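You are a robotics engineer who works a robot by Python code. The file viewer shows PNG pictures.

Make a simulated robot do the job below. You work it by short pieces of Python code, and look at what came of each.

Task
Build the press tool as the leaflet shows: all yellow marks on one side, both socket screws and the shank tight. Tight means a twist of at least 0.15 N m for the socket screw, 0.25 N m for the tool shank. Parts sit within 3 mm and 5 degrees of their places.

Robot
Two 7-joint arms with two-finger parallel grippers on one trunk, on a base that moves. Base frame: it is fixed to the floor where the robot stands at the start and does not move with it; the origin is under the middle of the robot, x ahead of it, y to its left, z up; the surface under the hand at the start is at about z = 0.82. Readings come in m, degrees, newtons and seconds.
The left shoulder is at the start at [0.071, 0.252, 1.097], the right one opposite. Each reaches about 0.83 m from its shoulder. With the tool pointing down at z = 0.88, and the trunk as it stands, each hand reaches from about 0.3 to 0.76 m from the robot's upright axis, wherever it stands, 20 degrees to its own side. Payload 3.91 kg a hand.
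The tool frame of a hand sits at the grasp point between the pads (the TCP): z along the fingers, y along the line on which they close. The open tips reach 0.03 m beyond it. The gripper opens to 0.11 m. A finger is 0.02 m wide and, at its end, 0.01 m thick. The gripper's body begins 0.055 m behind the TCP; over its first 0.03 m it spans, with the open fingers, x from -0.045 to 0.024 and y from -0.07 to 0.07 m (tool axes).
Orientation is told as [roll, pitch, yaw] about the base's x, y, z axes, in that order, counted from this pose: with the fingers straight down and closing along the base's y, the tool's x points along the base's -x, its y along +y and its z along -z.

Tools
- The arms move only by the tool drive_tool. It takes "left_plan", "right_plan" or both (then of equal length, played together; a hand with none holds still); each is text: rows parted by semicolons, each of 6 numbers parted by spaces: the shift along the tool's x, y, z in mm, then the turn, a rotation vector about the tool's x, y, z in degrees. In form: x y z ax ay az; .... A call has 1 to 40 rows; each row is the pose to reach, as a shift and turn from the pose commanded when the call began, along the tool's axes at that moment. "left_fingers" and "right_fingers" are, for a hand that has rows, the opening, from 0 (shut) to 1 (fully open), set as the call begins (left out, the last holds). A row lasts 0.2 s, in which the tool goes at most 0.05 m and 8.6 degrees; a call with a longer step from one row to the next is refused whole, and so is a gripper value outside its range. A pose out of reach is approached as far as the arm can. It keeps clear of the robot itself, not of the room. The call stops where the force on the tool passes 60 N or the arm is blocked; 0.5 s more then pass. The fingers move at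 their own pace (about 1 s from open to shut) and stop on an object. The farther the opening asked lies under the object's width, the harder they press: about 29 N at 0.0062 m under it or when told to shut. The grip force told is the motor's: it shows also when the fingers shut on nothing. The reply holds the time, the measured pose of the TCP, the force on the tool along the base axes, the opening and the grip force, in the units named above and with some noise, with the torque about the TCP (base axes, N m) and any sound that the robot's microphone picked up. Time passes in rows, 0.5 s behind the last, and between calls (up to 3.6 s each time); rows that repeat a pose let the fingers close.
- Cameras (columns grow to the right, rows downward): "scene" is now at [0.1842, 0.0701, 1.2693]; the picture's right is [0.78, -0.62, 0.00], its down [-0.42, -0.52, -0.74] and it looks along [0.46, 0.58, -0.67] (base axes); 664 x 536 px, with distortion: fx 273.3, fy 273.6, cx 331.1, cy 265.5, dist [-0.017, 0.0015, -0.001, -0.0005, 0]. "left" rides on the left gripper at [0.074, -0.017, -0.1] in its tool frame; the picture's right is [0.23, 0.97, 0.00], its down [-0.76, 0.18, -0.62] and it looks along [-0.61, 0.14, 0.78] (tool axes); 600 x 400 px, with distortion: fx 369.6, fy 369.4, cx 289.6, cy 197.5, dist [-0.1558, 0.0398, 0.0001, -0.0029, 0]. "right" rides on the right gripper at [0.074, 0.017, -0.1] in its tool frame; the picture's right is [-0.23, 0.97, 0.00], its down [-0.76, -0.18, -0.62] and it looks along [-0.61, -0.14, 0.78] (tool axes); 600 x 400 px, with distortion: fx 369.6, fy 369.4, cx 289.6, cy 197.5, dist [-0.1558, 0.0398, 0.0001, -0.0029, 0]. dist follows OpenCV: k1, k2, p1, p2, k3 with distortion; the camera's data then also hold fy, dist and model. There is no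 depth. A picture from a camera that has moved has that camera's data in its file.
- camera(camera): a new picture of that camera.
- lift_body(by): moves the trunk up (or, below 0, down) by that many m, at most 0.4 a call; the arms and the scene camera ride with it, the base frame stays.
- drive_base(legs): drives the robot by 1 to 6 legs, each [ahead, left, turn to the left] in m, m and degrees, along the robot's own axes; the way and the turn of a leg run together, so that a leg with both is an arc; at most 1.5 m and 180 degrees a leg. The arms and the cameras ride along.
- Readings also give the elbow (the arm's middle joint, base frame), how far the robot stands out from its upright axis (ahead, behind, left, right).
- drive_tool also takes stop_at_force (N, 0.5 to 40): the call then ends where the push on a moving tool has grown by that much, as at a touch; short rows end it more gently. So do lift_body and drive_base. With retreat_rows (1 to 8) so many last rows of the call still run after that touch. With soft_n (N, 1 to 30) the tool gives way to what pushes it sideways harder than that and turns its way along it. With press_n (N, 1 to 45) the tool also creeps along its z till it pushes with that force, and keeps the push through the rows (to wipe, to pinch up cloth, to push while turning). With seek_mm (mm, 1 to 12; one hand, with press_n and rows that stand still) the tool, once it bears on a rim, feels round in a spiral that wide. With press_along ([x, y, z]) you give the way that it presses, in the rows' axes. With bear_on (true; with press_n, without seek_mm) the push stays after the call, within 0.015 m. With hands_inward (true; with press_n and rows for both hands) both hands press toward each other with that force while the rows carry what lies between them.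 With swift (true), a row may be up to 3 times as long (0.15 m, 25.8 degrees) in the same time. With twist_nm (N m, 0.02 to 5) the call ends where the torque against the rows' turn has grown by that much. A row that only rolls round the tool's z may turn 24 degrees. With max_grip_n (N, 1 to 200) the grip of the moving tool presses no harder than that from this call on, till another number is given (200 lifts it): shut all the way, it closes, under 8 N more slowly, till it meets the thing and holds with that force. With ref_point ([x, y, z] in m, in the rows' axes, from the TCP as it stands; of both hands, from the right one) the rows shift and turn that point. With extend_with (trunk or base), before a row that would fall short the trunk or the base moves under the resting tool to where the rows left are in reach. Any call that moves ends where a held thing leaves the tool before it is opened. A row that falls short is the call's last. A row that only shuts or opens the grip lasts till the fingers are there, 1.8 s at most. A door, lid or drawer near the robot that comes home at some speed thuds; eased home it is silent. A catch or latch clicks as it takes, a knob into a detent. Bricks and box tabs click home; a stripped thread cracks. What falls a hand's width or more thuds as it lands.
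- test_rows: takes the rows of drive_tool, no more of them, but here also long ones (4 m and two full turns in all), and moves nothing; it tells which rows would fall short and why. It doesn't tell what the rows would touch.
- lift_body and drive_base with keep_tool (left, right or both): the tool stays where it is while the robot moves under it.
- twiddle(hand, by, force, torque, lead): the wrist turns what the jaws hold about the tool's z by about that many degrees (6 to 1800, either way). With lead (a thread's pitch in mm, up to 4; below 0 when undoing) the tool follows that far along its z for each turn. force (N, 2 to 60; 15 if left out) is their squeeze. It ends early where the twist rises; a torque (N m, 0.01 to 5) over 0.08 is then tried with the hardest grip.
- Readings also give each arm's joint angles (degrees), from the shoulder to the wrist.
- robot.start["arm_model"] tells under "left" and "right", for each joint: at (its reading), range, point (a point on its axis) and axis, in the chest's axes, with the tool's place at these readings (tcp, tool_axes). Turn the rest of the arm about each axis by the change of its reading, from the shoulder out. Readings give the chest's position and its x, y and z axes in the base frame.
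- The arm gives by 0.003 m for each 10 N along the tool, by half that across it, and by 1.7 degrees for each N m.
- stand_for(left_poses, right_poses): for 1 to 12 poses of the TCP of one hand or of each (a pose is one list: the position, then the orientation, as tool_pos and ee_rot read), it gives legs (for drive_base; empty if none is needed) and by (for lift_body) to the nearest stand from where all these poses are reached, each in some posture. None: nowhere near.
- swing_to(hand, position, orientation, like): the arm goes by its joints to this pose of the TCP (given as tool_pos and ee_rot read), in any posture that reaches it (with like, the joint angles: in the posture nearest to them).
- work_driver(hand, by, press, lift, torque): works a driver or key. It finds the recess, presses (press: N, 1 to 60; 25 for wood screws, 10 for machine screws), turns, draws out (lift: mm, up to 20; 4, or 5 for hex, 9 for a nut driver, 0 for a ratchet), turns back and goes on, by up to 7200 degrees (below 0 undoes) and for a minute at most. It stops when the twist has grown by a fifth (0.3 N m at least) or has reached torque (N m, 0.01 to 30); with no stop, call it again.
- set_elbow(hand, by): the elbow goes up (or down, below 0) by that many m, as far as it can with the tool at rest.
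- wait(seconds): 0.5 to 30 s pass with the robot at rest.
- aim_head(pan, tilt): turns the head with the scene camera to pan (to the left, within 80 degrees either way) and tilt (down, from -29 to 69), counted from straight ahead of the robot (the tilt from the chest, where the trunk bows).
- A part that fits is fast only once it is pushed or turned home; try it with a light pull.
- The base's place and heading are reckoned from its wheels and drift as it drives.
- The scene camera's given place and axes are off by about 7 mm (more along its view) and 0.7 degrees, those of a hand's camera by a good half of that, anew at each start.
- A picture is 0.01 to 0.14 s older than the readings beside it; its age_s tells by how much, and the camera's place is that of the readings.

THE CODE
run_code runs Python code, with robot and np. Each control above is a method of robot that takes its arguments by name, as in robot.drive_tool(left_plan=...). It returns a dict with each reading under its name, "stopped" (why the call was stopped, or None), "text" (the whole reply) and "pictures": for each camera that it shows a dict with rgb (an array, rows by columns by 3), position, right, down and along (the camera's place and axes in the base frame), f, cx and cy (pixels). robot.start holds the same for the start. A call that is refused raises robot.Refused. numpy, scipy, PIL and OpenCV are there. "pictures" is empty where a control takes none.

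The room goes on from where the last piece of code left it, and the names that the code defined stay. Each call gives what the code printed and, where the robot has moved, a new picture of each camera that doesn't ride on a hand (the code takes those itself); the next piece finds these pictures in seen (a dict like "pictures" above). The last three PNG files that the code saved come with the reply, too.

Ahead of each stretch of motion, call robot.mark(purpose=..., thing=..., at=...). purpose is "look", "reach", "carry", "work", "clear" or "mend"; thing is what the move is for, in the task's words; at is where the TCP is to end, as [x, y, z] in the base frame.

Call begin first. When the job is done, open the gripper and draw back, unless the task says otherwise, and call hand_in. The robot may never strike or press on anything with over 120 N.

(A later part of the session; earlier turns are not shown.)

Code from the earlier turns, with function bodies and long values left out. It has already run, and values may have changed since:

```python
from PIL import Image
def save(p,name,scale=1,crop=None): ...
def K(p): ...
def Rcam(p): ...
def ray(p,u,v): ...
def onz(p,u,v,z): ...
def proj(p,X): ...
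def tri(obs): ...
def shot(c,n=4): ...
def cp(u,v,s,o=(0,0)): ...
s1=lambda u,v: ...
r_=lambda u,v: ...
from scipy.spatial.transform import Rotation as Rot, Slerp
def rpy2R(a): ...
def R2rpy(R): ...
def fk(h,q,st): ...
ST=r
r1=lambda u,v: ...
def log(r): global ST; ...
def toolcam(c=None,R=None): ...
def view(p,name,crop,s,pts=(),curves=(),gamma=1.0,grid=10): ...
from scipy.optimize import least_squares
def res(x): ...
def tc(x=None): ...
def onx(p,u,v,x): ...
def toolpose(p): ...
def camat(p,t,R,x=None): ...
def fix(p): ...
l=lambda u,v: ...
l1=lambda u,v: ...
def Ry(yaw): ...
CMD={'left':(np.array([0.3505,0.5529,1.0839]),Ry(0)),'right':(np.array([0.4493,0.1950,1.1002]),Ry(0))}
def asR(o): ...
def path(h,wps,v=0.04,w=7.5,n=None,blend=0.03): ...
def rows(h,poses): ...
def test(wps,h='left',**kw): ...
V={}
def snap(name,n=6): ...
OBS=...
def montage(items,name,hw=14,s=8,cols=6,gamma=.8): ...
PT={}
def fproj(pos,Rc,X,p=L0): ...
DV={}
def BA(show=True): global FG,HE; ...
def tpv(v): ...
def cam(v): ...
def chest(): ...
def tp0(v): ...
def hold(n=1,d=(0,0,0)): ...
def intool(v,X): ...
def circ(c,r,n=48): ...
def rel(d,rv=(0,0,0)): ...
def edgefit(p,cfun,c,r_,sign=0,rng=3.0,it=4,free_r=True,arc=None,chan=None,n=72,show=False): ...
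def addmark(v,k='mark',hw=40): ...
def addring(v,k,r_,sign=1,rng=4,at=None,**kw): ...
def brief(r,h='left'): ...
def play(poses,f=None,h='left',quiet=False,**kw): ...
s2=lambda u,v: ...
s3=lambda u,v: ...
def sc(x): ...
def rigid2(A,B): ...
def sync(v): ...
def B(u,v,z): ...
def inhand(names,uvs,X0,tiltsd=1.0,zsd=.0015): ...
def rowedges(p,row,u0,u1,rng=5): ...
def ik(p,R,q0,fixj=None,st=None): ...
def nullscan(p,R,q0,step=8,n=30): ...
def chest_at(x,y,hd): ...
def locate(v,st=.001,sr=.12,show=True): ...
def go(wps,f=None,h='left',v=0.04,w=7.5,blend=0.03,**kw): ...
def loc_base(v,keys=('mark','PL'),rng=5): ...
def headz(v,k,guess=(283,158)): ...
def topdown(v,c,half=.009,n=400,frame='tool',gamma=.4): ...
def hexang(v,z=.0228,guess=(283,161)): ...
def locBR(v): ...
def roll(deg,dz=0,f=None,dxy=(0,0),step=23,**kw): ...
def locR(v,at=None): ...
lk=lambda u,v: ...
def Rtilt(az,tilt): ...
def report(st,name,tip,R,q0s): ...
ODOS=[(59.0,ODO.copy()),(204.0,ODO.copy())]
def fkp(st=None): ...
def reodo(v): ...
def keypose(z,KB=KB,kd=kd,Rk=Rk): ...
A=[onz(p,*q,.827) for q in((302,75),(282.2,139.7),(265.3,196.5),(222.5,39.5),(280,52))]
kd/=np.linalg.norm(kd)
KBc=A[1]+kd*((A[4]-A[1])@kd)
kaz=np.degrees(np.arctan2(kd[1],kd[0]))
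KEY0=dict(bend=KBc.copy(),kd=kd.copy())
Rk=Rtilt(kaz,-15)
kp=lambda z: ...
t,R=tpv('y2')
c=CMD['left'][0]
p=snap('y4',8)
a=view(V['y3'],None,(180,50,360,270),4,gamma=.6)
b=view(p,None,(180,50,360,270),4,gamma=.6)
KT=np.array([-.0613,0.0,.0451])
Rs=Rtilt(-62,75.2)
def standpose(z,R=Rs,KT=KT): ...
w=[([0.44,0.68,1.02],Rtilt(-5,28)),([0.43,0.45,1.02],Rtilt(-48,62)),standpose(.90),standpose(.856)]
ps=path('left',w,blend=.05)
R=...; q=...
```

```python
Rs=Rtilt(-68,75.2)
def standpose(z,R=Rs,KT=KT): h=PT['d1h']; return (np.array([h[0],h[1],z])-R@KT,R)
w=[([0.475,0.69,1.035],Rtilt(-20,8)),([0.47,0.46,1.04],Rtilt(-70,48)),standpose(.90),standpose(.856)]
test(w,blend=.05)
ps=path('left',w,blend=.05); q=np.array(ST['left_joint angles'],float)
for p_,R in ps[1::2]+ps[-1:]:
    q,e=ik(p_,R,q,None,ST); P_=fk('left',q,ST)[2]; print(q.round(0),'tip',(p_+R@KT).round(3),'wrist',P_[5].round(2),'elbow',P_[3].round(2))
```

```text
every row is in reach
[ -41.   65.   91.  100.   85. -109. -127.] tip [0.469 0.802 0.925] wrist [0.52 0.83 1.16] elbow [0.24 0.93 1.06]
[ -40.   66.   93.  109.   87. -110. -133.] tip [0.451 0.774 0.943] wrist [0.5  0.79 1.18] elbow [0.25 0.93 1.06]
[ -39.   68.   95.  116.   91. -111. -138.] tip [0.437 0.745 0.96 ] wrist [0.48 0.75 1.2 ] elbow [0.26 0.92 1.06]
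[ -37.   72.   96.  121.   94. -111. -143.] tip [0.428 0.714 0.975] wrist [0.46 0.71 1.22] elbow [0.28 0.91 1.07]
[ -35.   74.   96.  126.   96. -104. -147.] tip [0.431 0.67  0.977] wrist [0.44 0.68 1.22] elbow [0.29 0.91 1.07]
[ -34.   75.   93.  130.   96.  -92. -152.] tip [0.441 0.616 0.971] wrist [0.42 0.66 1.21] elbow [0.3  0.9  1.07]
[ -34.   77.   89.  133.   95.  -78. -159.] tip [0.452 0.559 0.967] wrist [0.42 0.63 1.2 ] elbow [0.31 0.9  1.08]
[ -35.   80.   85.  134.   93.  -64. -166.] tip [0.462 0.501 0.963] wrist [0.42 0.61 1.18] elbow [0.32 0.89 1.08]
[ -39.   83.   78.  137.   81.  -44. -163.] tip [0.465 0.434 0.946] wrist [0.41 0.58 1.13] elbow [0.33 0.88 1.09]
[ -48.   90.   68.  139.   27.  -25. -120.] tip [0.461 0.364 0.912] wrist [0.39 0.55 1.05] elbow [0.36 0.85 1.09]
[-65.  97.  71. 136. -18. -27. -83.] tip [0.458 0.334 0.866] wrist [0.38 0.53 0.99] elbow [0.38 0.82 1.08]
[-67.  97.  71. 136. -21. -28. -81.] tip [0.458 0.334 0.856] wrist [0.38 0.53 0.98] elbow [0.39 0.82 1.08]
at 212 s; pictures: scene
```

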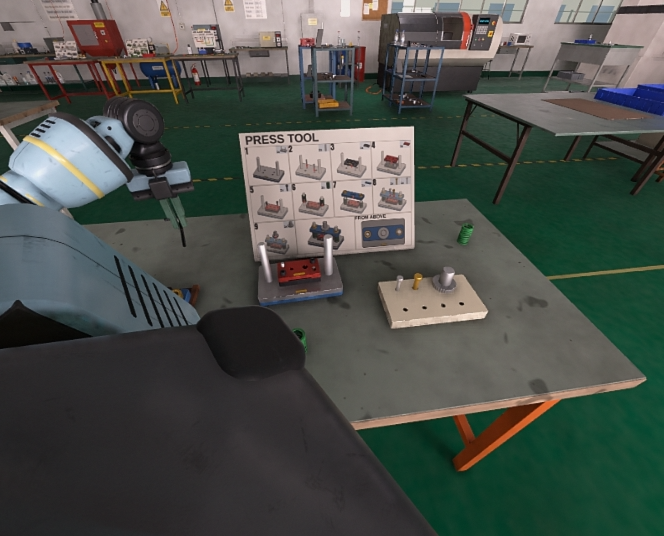

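```python
r=go(w,blend=.05)
p=snap('y5',8); p=cam('y5')
view(p,'a.png',(0,0,600,340),2.5,grid=50,pts=proj(p,[PT[k] for k in('d1h','d2h','silver','gold','shank')]),gamma=.7)
S5=shot('scene',16); view(S5,'b.png',(270,200,470,370),7,gamma=.7)
```

```text
t 217.4 stop: None | pos [0.449, 0.3542, 0.9267] fk [0.4489 0.3597 0.9278] rot [-1.5, 75.2, 110.2] F [0.1, -0.5, 0.5] T [-0.01, 0.0, 0.0] w 0.0061 gf 28.8 q [-53.3, 99.3, 56.4, 134.9, -24.4, -28.4, -76.2]
    {"left joints allow a turn about the tool's z of": [150.0, -250.0]}
y5 cam->tool [0.4499 0.3552 0.9261] [ -1.83  75.26 109.82] fk [0.4496 0.3554 0.9278] [ -1.23  75.28 110.35] cmd [0.448  0.3602 0.9268] [  0.   75.2 112. ] chest [-0.0561, 0.4382, 1.106]
at 217 s; pictures: scene, a.png, b.png
```

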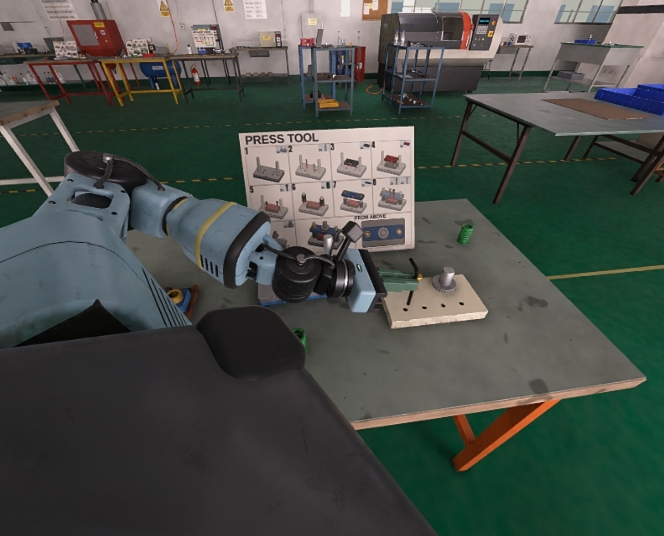

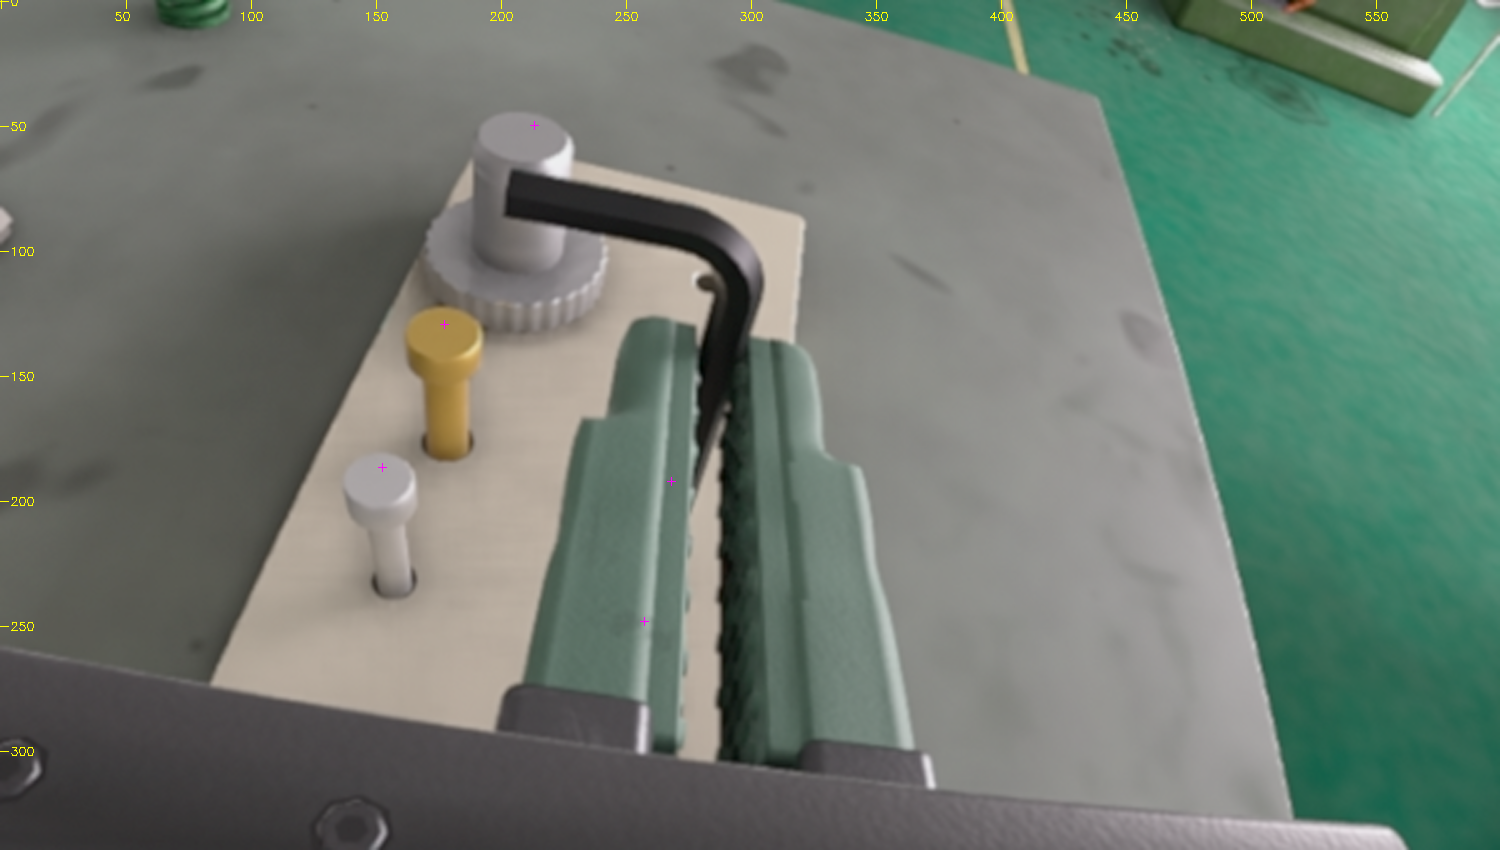

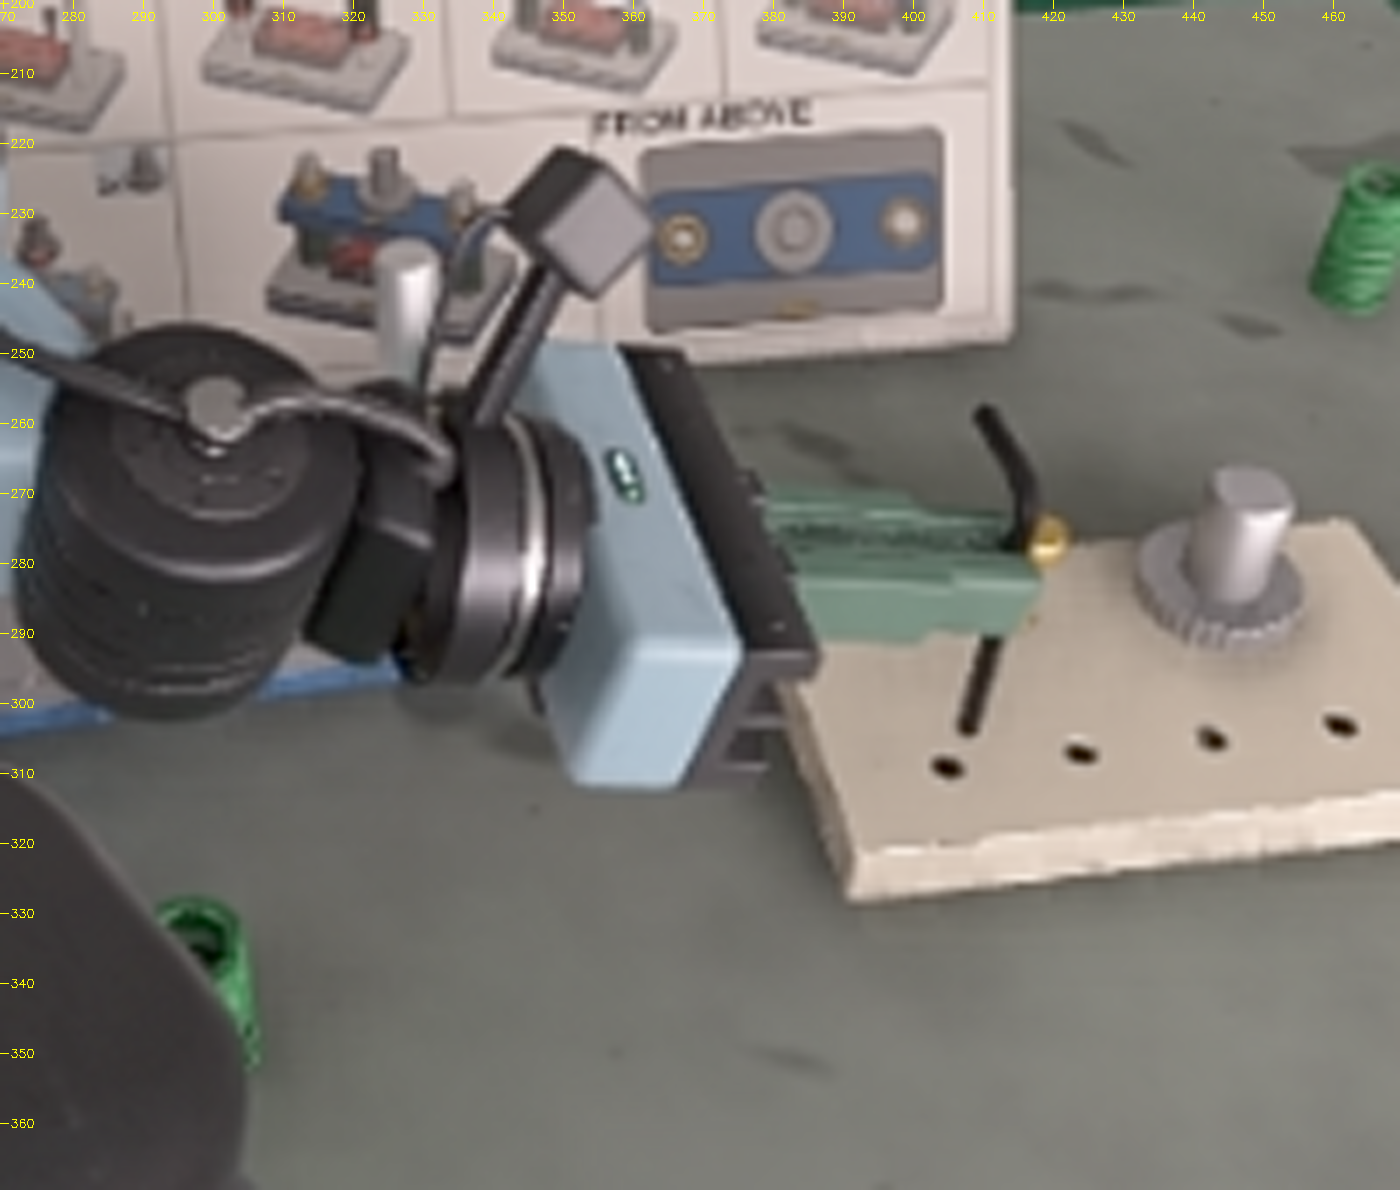

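```python
OBS['y5']={}; addring('y5','gold',.0074,sign=0,at=(177.5,132.5),rng=2,arc=(170,10)); addring('y5','silver',.006,sign=0,at=(152,191.5),rng=2,arc=(170,10)); locate('y5',.003)
t,R=tpv('y5'); tip=t+R@KT; print('tip',tip,'hole',PT['d1h'],(PT['d1h']-tip)*1e3)
def calscene(S,SO):
    def sc(x):
        q=dict(S); R=Rot.from_rotvec(x[3:]).as_matrix()@Rcam(S); q.update(position=S['position']+x[:3],right=R[:,0],down=R[:,1],along=R[:,2]); return q
    s=least_squares(lambda x:np.r_[(proj(sc(x),[PT[k] for k in SO])-np.array(list(SO.values()))).ravel()/.3,x[:3]/.01,x[3:]/.012],np.zeros(6),x_scale=1e-3); print('scene cal',s.x,np.abs(s.fun).max()); return sc(s.x)
f5=lambda u,v:cp(u,v,7,(270,200))
SC5=calscene(S5,{'d1h':f5(948,768),'d2h':f5(1081,754),'PR':f5(406,249),'shank':f5(1252,486),'spr1':f5(200,927)})
print('tip px',proj(SC5,tip),f5(968,732),'above hole',proj(SC5,[PT['d1h'][0],PT['d1h'][1],tip[2]]),'bend',proj(SC5,t+R@[.0273,0,.0217]))
print('scene tip',onz(SC5,*f5(968,732),tip[2]))
```

```text
y5 gold [176.94 133.25] r 8.19 e 0.1
y5 silver [151.4  191.87] r 6.49 e 0.11
locate y5 [ 1.57 -2.68  0.  ] [-0.   -0.    0.03] {'gold': [-0.3, -0.0], 'silver': [0.2, -0.0]}
tip [0.4613 0.3312 0.8571] hole [0.4585 0.3343 0.8432] [ -2.8634   3.1034 -13.8998]
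scene cal [-0.0162  0.0077  0.0023 -0.0016 -0.0258  0.0056] 3.6254693760370555
tip px [[408.002  302.9714]] (407.8571428571429, 304.1428571428571) above hole [[406.4411 303.8   ]] bend [[417.8286 268.7655]]
scene tip [0.4581 0.3315 0.8571]
at 217 s; pictures: none, as the robot has not moved
```

```python
def wrel(d,R=None): p,R0_=CMD['left']; return (p+np.array(d)/1000,R0_ if R is None else R)
r=play([wrel([-2.4,3.0,-z]) for z in(5,10,13,15.5,18,22,26,29,31.5,33.5,35.5)],stop_at_force=2.5)
p=snap('y6',8); p=cam('y6')
view(p,'a.png',(0,0,600,340),2.5,grid=50,pts=proj(p,[PT[k] for k in('d1h','d2h','silver','gold','shank')]),gamma=.7)
S6=shot('scene',16); view(S6,'b.png',(270,200,470,370),7,gamma=.7)
```

```text
t 220.2 stop: stopped in row 11 (left hand): the force on the tool changed by as much as was asked; the commanded pose now lies on the row's line, as far along as the tool got | pos [0.4482, 0.3587, 0.8931] fk [0.4478 0.3636 0.896 ] rot [-1.7, 75.3, 110.0] F [-0.6, 0.2, -0.1] T [0.01, -0.01, 0.0] w 0.0061 gf 28.8 q [-48.9, 102.8, 44.3, 132.4, -39.0, -32.2, -63.1]
    {"left joints allow a turn about the tool's z of": [150.0, -240.0]}
y6 cam->tool [0.449  0.3597 0.8951] [ -1.87  75.32 109.85] fk [0.4485 0.3593 0.896 ] [ -1.45  75.29 110.21] cmd [0.4478 0.3636 0.896 ] [  0.   75.2 112. ] chest [-0.0563, 0.4383, 1.1065]
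at 220 s; pictures: scene, a.png, b.png
```

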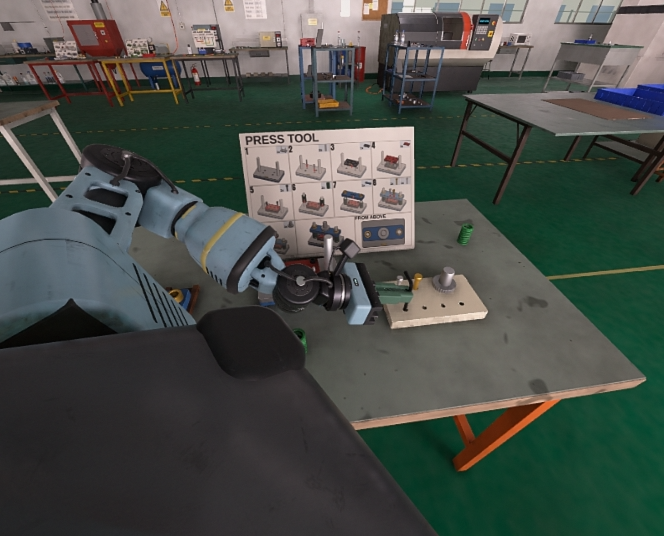

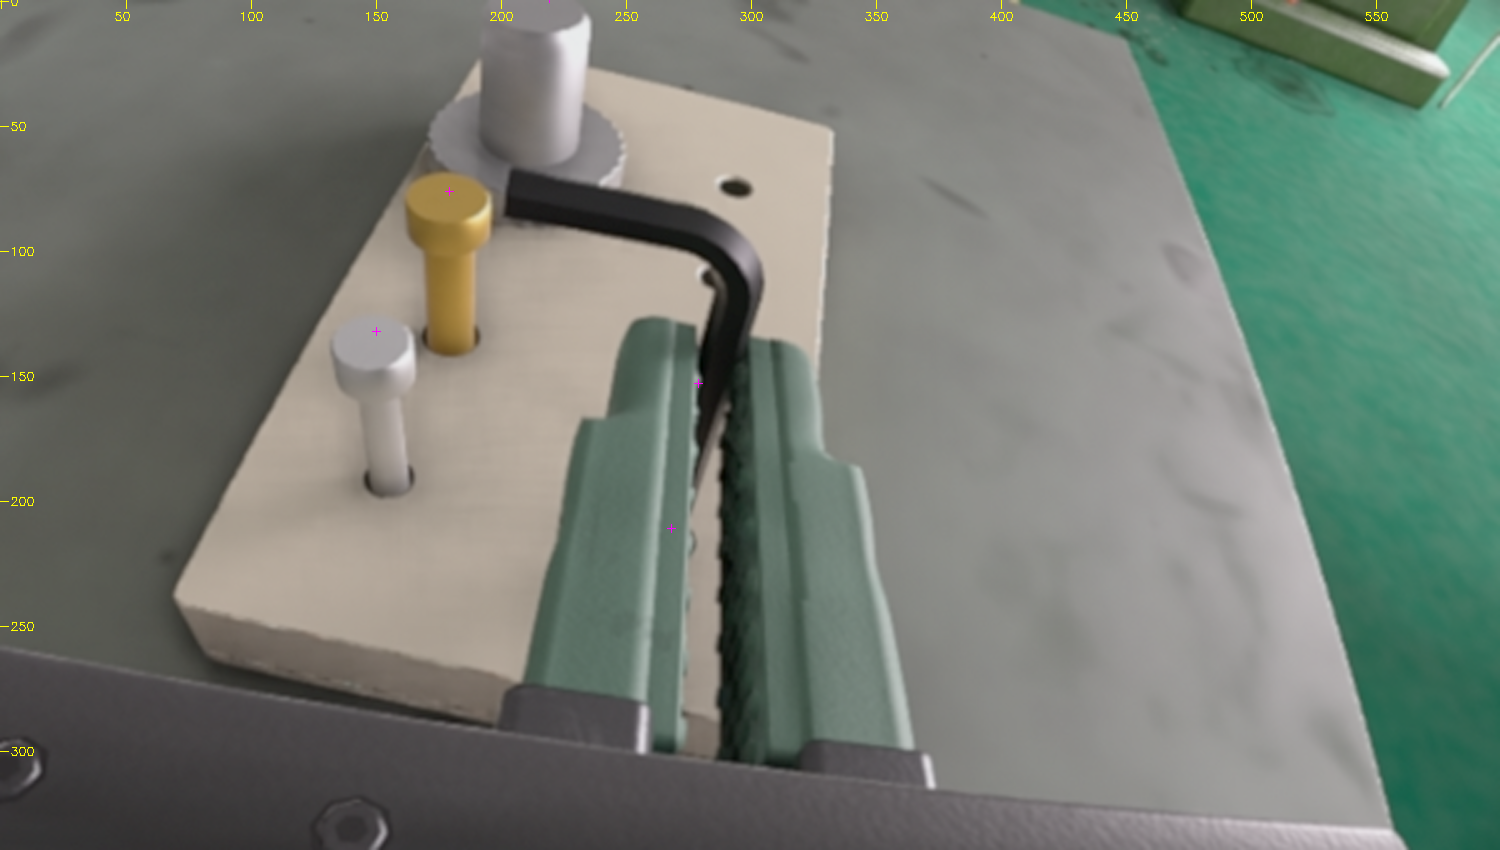

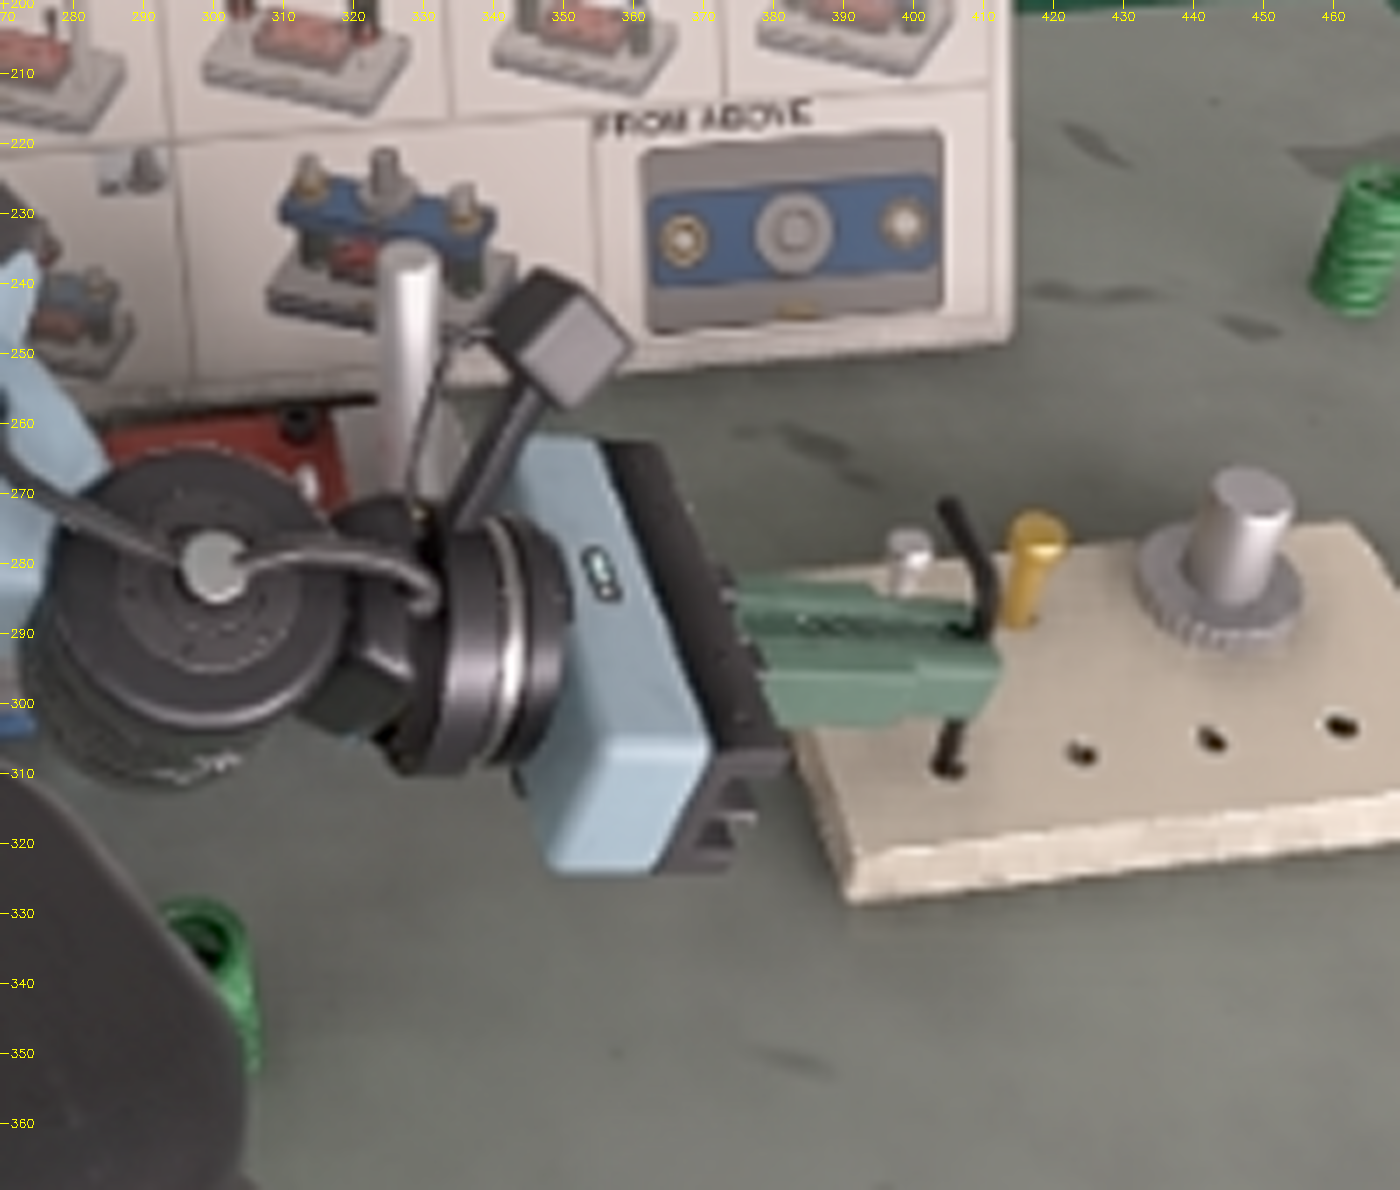

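```python
robot.mark(purpose='clear',thing='hex key',at=[0.44,0.38,0.90])
STAND=(CMD['left'][0].copy(),CMD['left'][1].copy())
r=play(hold(2),f=.3)
p=snap('y7',8); p=cam('y7')
view(p,'a.png',(120,20,400,260),5,gamma=.7)
S7=shot('scene',16); view(S7,'b.png',(370,250,450,330),12,gamma=.7)
```

```text
t 220.9 stop: None | pos [0.4482, 0.3588, 0.893] fk [0.448  0.3636 0.8959] rot [-1.6, 75.2, 110.1] F [-0.1, -0.9, -0.8] T [0.0, -0.02, -0.02] w 0.0331 gf 0.1 q [-48.9, 102.8, 44.3, 132.4, -39.0, -32.2, -63.2]
    {'left_mean force': [0.09, -0.29, -0.01], 'right_mean force': [0.1, 0.2, -0.08], "left joints allow a turn about the tool's z of": [150.0, -240.0]}
y7 cam->tool [0.449  0.3598 0.895 ] [ -1.84  75.3  109.89] fk [0.4487 0.3593 0.8959] [ -1.81  75.28 109.85] cmd [0.4478 0.3636 0.896 ] [  0.   75.2 112. ] chest [-0.0561, 0.4383, 1.1065]
at 221 s; pictures: scene, a.png, b.png
```

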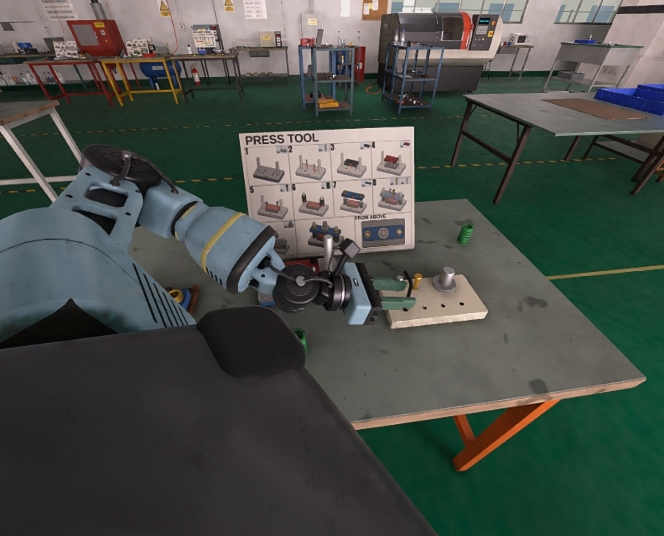

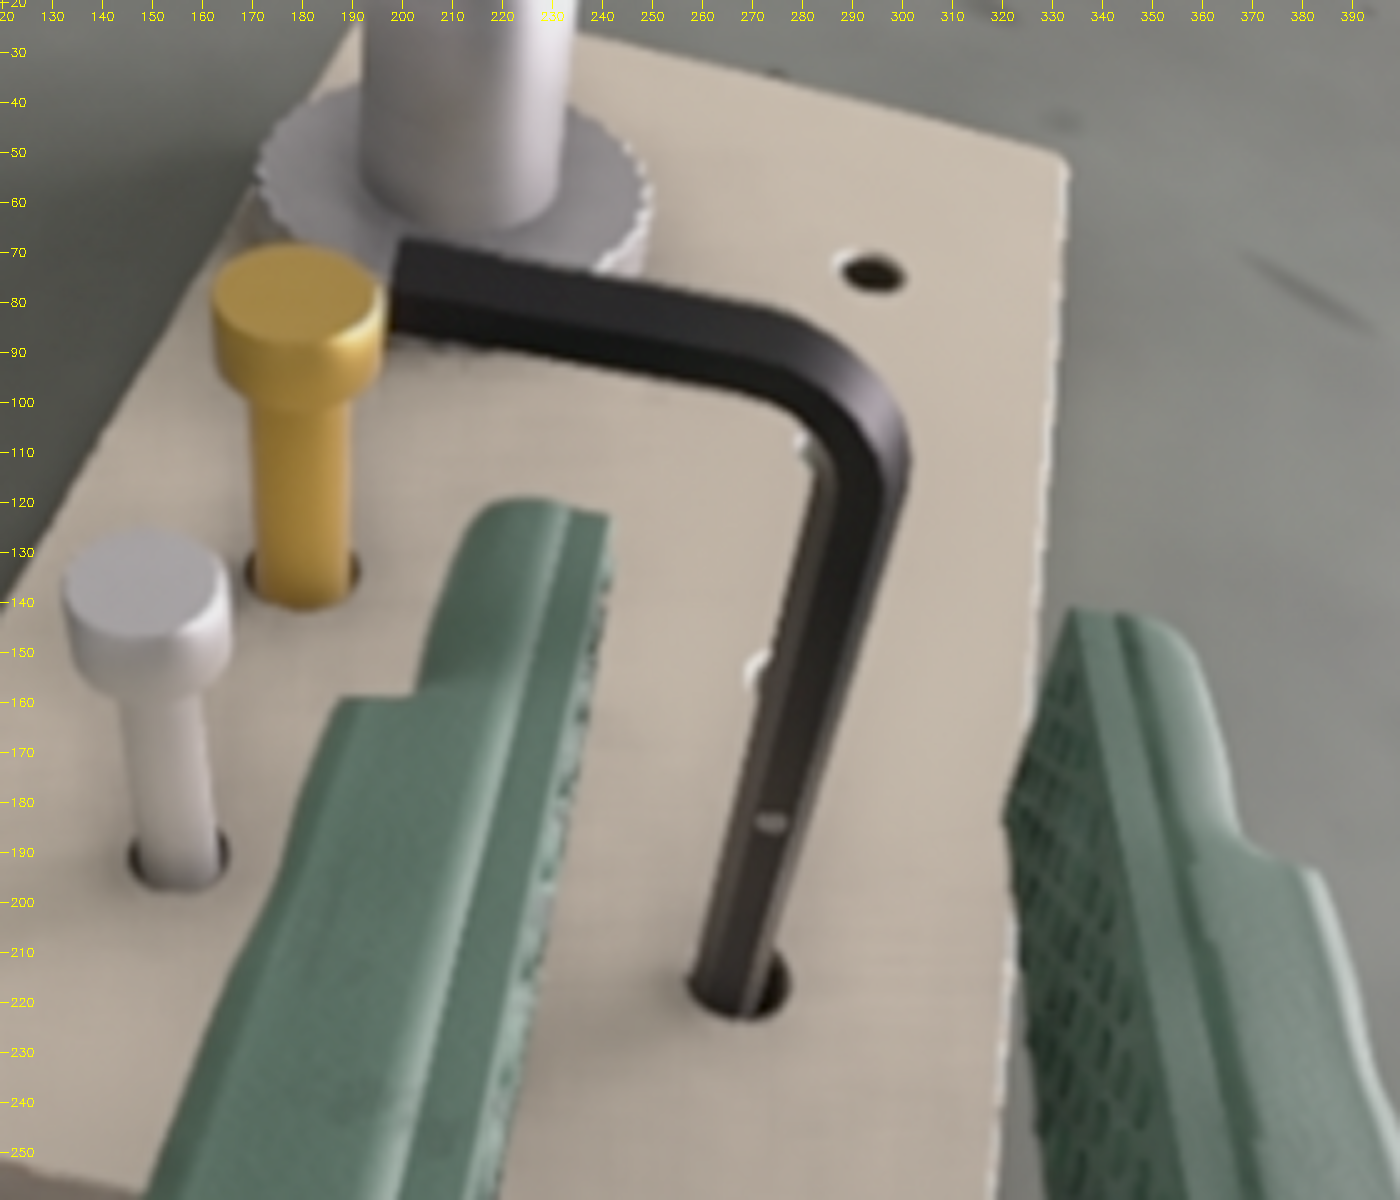

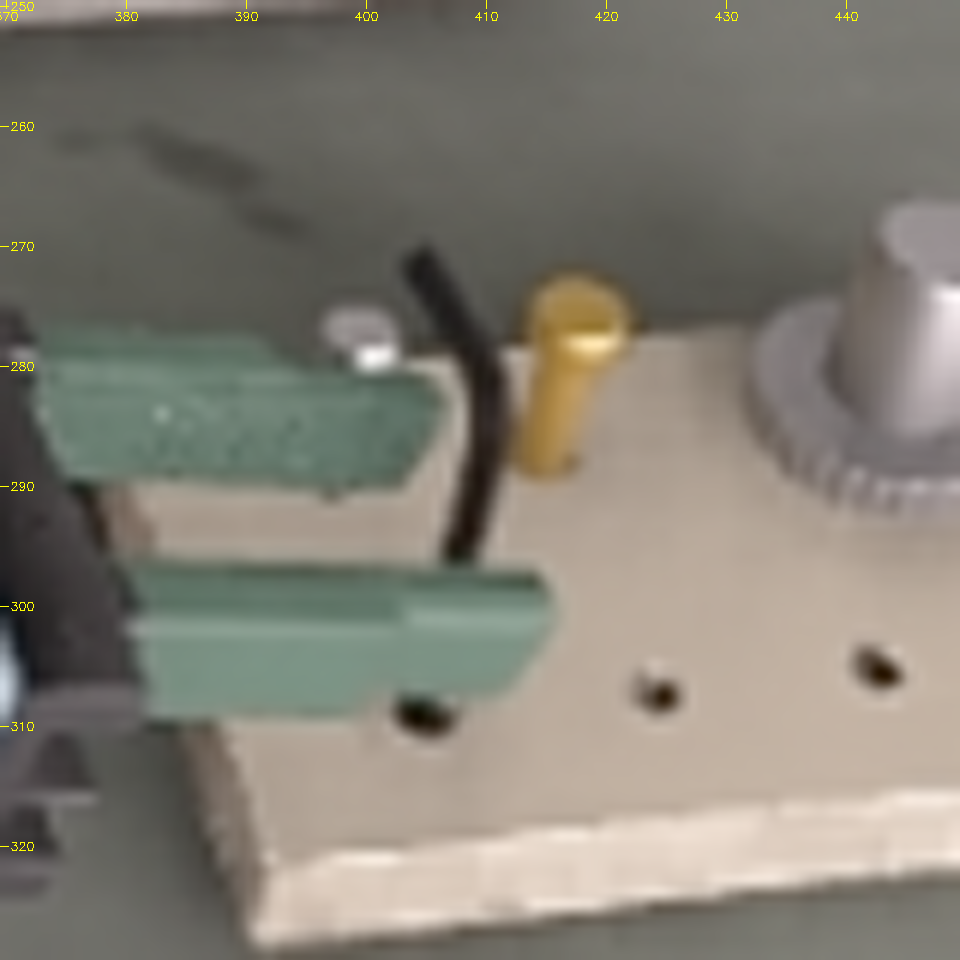

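```python
OBS['y7']={'d1h':(267.2,215.8)}; addring('y7','gold',.0076,sign=0,at=(178.5,78.5),rng=2); addring('y7','silver',.006,sign=0,at=(148.5,136.3),rng=2); OBS['y7'].update(gold=(178.7,78.3),silver=(148.5,136.3)); locate('y7',.003)
t,R=tpv('y7'); KBw=t+R@[.0273,-.0013,.0217]; print(KBw, R2rpy(R)); STANDW=(t.copy(),R.copy())
t0,R0f=fkp(); CMD['left']=(t0,R0f)
a=np.radians(22); G=KBw+np.array([np.cos(a),np.sin(a),0])*.003+[-.001,.001,0]
back=np.array([np.cos(np.radians(112)),np.sin(np.radians(112)),0])
w=[(t0+back*.025+[0,0,.003],R0f),([0.44,0.375,0.96],Rtilt(-66,66)),([G[0],G[1],0.99],Ry(-158)),([G[0],G[1],G[2]+.008],Ry(-158))]
robot.mark(purpose='reach',thing='hex key',at=[G[0],G[1],G[2]+.008])
r=go(w,blend=.015,v=.03)
p=snap('y8',12); p=cam('y8')
view(p,'a.png',(0,0,600,340),2.5,grid=50,pts=proj(p,[PT[k] for k in('d1h','d2h','silver','gold','shank')]+[KBw]),gamma=.7)
```

```text
y7 gold [178.49  77.89] r 7.58 e 0.11
y7 silver [148.36 135.79] r 6.13 e 0.28
locate y7 [ 1.01 -2.66 -0.23] [-0.04  0.13  0.15] {'d1h': [0.7, -0.5], 'gold': [-0.6, 0.6], 'silver': [-0.1, -0.1]}
[0.4606 0.3355 0.9166] [ -1.2591  75.2694 110.8845]
t 225.5 stop: None | pos [0.4625, 0.3326, 0.9225] fk [0.4612 0.337  0.9231] rot [-0.1, -0.4, -158.3] F [0.3, 0.3, 0.4] T [0.03, -0.01, -0.02] w 0.0331 gf 0.0 q [-27.8, 138.7, 48.1, 102.7, 110.9, -67.3, -69.5]
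    {"left joints allow a turn about the tool's z of": [100.0, -240.0]}
y8 cam->tool [0.4627 0.3328 0.9219] [  -0.09   -0.22 -158.38] fk [0.4617 0.3326 0.9231] [  -0.02   -0.38 -158.24] cmd [0.4624 0.3376 0.9246] [   0.    0. -158.] chest [-0.0578, 0.4377, 1.1074]
at 226 s; pictures: scene, a.png
```

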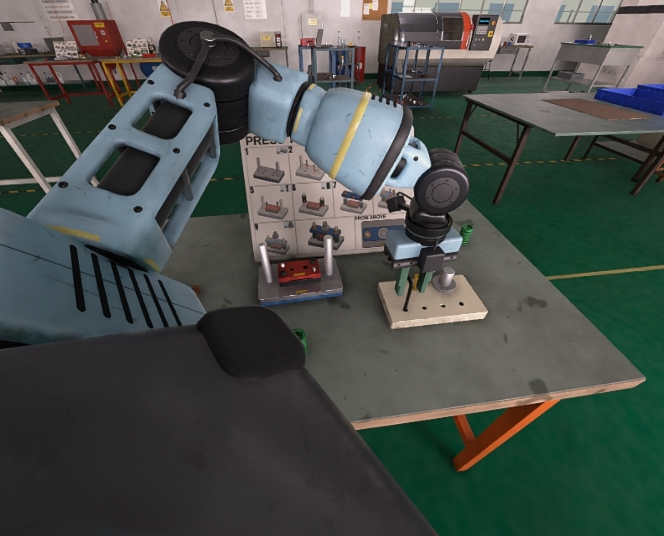

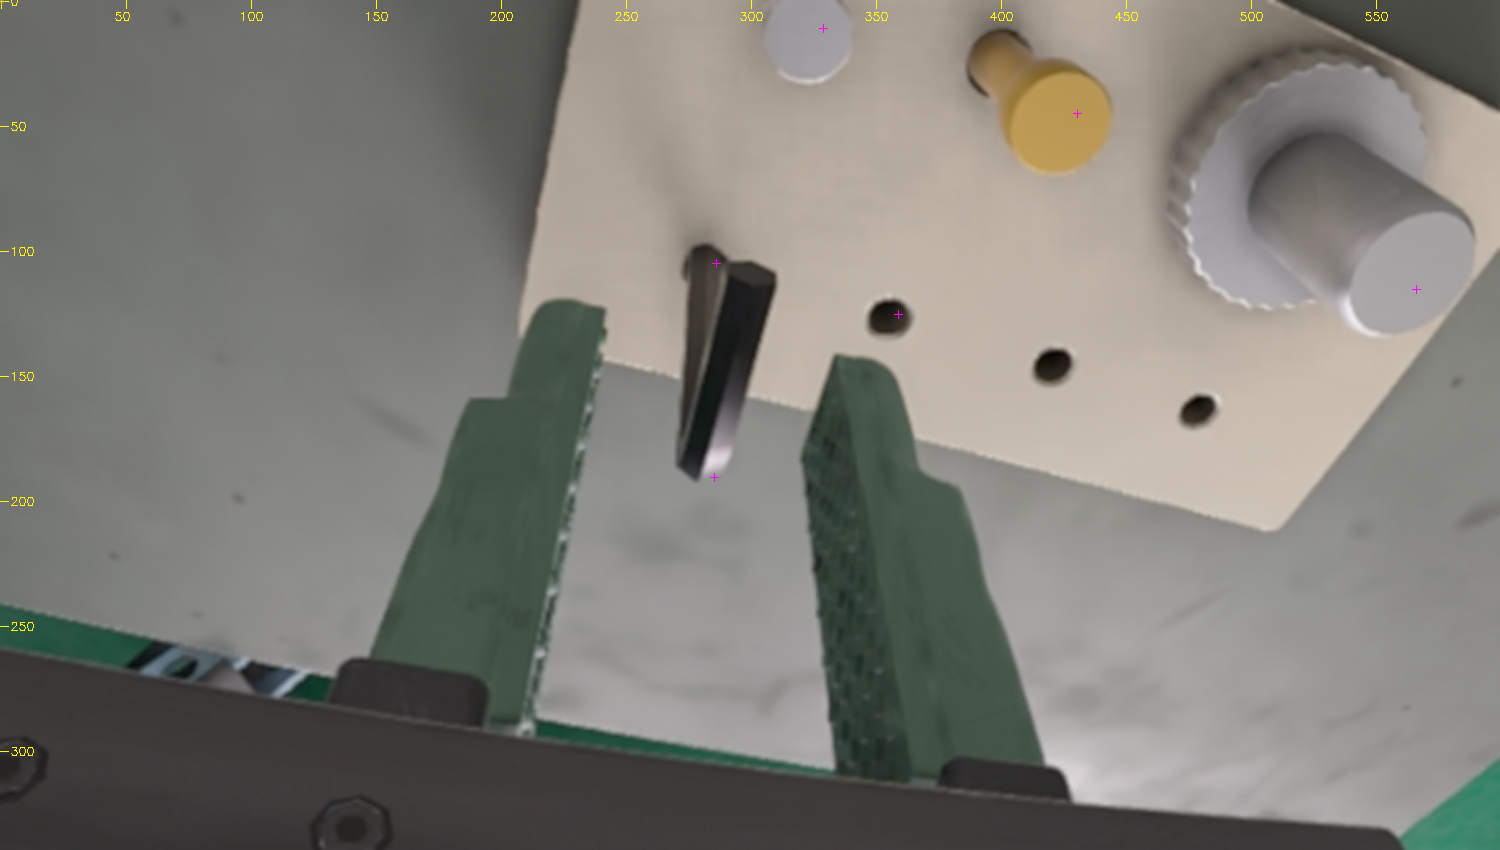

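```python
OBS['y8']={'d2h':cp(890,317,2.5)}; addring('y8','gold',.0076,sign=0,at=(424,48.5),rng=2); addring('y8','silver',.006,sign=0,at=(323,15),rng=2,arc=(320,220)); locate('y8',.003)
print('bend',intool('y8',KBw)*1e3,'hole',intool('y8',PT['d1h'])*1e3,'short end',onz(tc(),300.5,109,.0065)*1e3)
d=DV['y8'][:2]; ODOS[-1][1][:]+=[d[0]*.8,d[1]*.6,d[0]/.44*1]; print(ODOS); locate('y8',.003); locate('y0',.003); locate('y7',.003); STANDW=tpv('y7')
print('shank',tri([(cam('y8'),)+cp(1411,272,2.5),(cam('s2a'),)+OBS['s2a']['shank'],(cam('d1a'),)+OBS['d1a']['shank']])); PT['shank']=tri([(cam('y8'),)+cp(1411,272,2.5),(cam('s2a'),)+OBS['s2a']['shank'],(cam('d1a'),)+OBS['d1a']['shank']])[0]
e=intool('y8',KBw)*1e3
CMD['left']=tpv('y8')
r=play([rel([0,e[1],0])],f=0)
p=snap('y9',12); a=view(V['y8'],None,(240,80,340,210),7,gamma=.6); b=view(p,None,(240,80,340,210),7,gamma=.6); Image.fromarray(np.hstack([a,b])).save('a.png')
```

```text
y8 gold [424.31  48.91] r 7.67 e 0.2
y8 silver [323.03  15.21] r 6.27 e 0.2
locate y8 [ 2.45 -0.55  0.79] [-0.02  0.11 -0.05] {'d2h': [-0.5, 0.7], 'gold': [0.1, -0.5], 'silver': [0.3, 0.0]}
bend [-3.1644 -0.2311  7.3043] hole [-4.9561  0.1245 80.7168] short end [29.3775 -0.9561  6.5   ]
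[(59.0, array([-0.0023,  0.0032, -0.002 ])), (204.0, array([0.0009, 0.0042, 0.0119]))]
locate y8 [-0.01 -0.25  0.84] [ 0.01  0.13 -0.15] {'d2h': [-0.8, 0.7], 'gold': [0.1, -0.3], 'silver': [0.5, -0.2]}
locate y0 [-0.08  0.44 -0.24] [ 0.04  0.09 -0.21] {'PL': [0.1, -0.3], 'rSm': [0.4, 0.0], 'rBig': [0.4, 0.2], 'bMid': [0.3, 0.9], 'bmark': [-0.3, 0.1], 'bushR': [-0.2, -1.0], 'hBR': [-0.3, -0.1], 'd1h': [-0.6, 0.4]}
locate y7 [-1.45 -2.3  -0.2 ] [-0.01  0.11  0.08] {'d1h': [0.5, -0.3], 'gold': [-0.3, 0.6], 'silver': [-0.2, -0.2]}
shank (array([0.5451, 0.252 , 0.8869]), [np.float64(0.3), np.float64(0.6), np.float64(0.4)])
t 226.3 stop: None | pos [0.4629, 0.3324, 0.9237] fk [0.4638 0.3367 0.9239] rot [0.0, -0.4, -158.3] F [0.0, 0.6, 0.0] T [0.01, -0.02, 0.02] w 0.0056 gf 29.0 q [-27.7, 138.7, 48.1, 102.7, 110.9, -67.4, -69.6]
    {"left joints allow a turn about the tool's z of": [100.0, -240.0]}
y9 cam->tool [0.463  0.333  0.9233] [  -0.1    -0.3  -158.37] fk [0.4619 0.3328 0.9239] [  -0.02   -0.29 -158.34] cmd [0.4635 0.3367 0.9239] [  -0.07   -0.49 -157.7 ] chest [-0.0579, 0.4377, 1.1074]
at 226 s; pictures: scene, a.png
```

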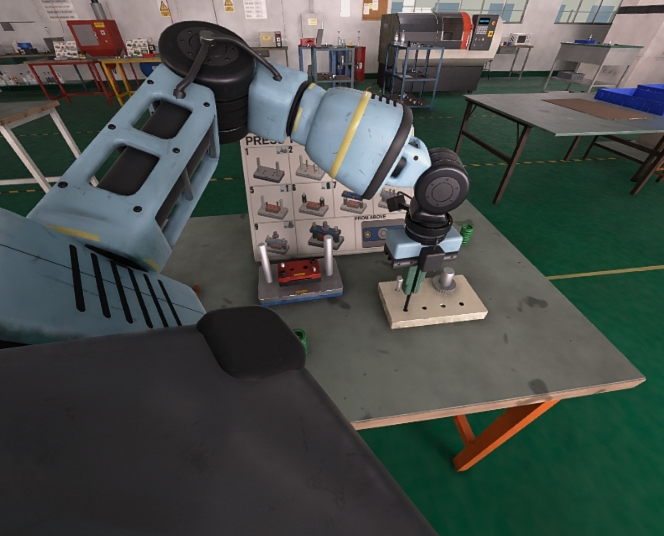

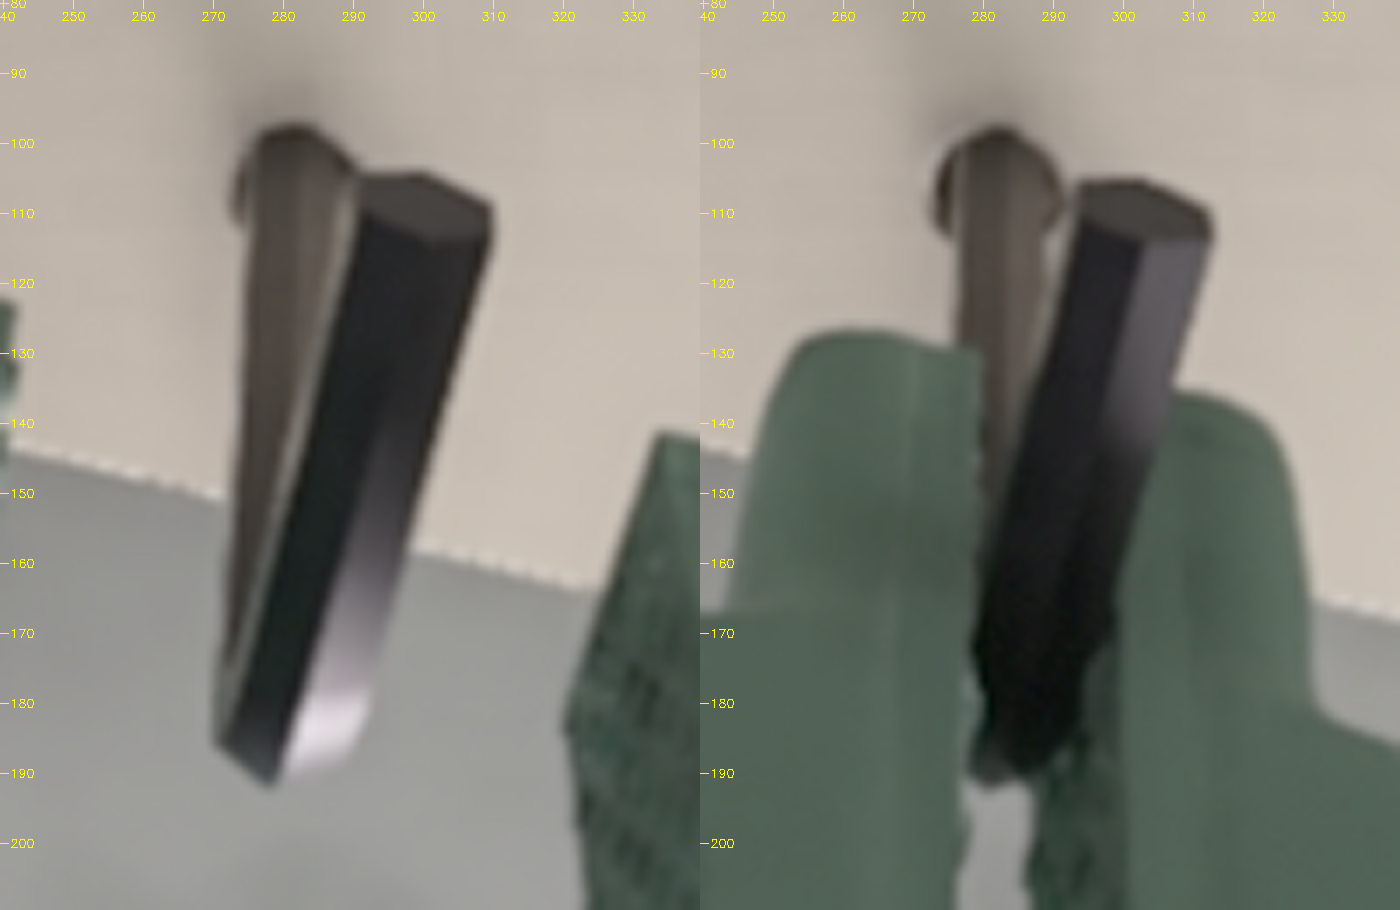

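```python
def hexworld(v,k):
    from scipy.ndimage import map_coordinates
    p=cam(v); c,rr,e=edgefit(V[v],p,PT[k]-[0,0,.0005],.0031,sign=1,rng=2.5,free_r=False)
    a=np.linspace(0,2*np.pi,120,endpoint=False); g=V[v]['rgb'].astype(float).sum(2); S=0
    for r_ in np.linspace(.0027,.0036,8):
        q=proj(p,circ(c,r_,120)); S+=-(np.log(map_coordinates(g,[q[:,1],q[:,0]],order=3).clip(0)+20)*np.exp(6j*a)).mean()
    t=np.degrees(np.angle(S))/6%60; print(v,k,'vertex azimuth %.1f amp %.2f'%(t,abs(S))); return t
hexworld('s2k','hFL'); hexworld('s2k','hBR'); hexworld('s2j','hFL'); hexworld('s1i','hFL')
Image.fromarray(np.hstack([topdown('s2k',PT[k],frame='world') for k in('hFL','hBR')])).save('c.png')
KT2=np.array([-.0045,0,.0986]); KD=np.array([-.0186,0,1.])
def kpose(tip,yaw):
    R=Ry(yaw)@Rot.from_euler('y',-np.arctan(KD[0])).as_matrix(); return (np.array(tip)-R@KT2,R)
print(kpose([0,0,0],-80)[1]@KD)
TOPW=(CMD['left'][0].copy(),CMD['left'][1].copy())
h=PT['hBR']; c=CMD['left'][0]
robot.mark(purpose='carry',thing='hex key',at=list(kpose(h-[0,0,.004],-80)[0]))
r=go([(c+[0,0,.07],CMD['left'][1]),kpose(B(-30,-55,.90),-85),kpose([h[0],h[1],.895],-80),kpose([h[0],h[1],.8825],-80)],blend=.02)
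p=snap('y10',20); p=cam('y10')
view(p,'a.png',(0,0,600,340),2.5,grid=50,pts=proj(p,[PT[k] for k in('hBR','rSm','rBig','rmark','mark','DR2','d1h','PR')]),gamma=.7)
view(p,'b.png',(220,40,330,140),11,pts=list(proj(p,[PT[k] for k in('hBR','rBig','DR2')]))+list(proj(tc(),KT2)),gamma=.5)
```

```text
s2k hFL vertex azimuth 9.0 amp 0.77
s2k hBR vertex azimuth 39.9 amp 0.50
s2j hFL vertex azimuth 11.5 amp 0.38
s1i hFL vertex azimuth 7.2 amp 0.13
[ 0.      0.     -1.0002]
t 229.9 stop: None | pos [0.536, 0.5444, 0.9819] fk [0.5349 0.5486 0.9802] rot [0.5, 1.0, -80.6] F [0.1, -0.5, -0.2] T [-0.01, -0.03, 0.02] w 0.0056 gf 28.6 q [2.7, 107.5, 29.0, 107.0, 104.3, -86.9, -15.3]
    {"left joints allow a turn about the tool's z of": [150.0, -190.0]}
y10 cam->tool [0.5371 0.544  0.9807] [  0.42   1.12 -80.6 ] fk [0.5355 0.5438 0.9802] [  0.41   1.06 -80.6 ] cmd [0.5365 0.5487 0.9812] [  0.     1.07 -80.  ] chest [-0.0576, 0.4374, 1.1049]
at 230 s; pictures: scene, c.png, a.png, b.png
```

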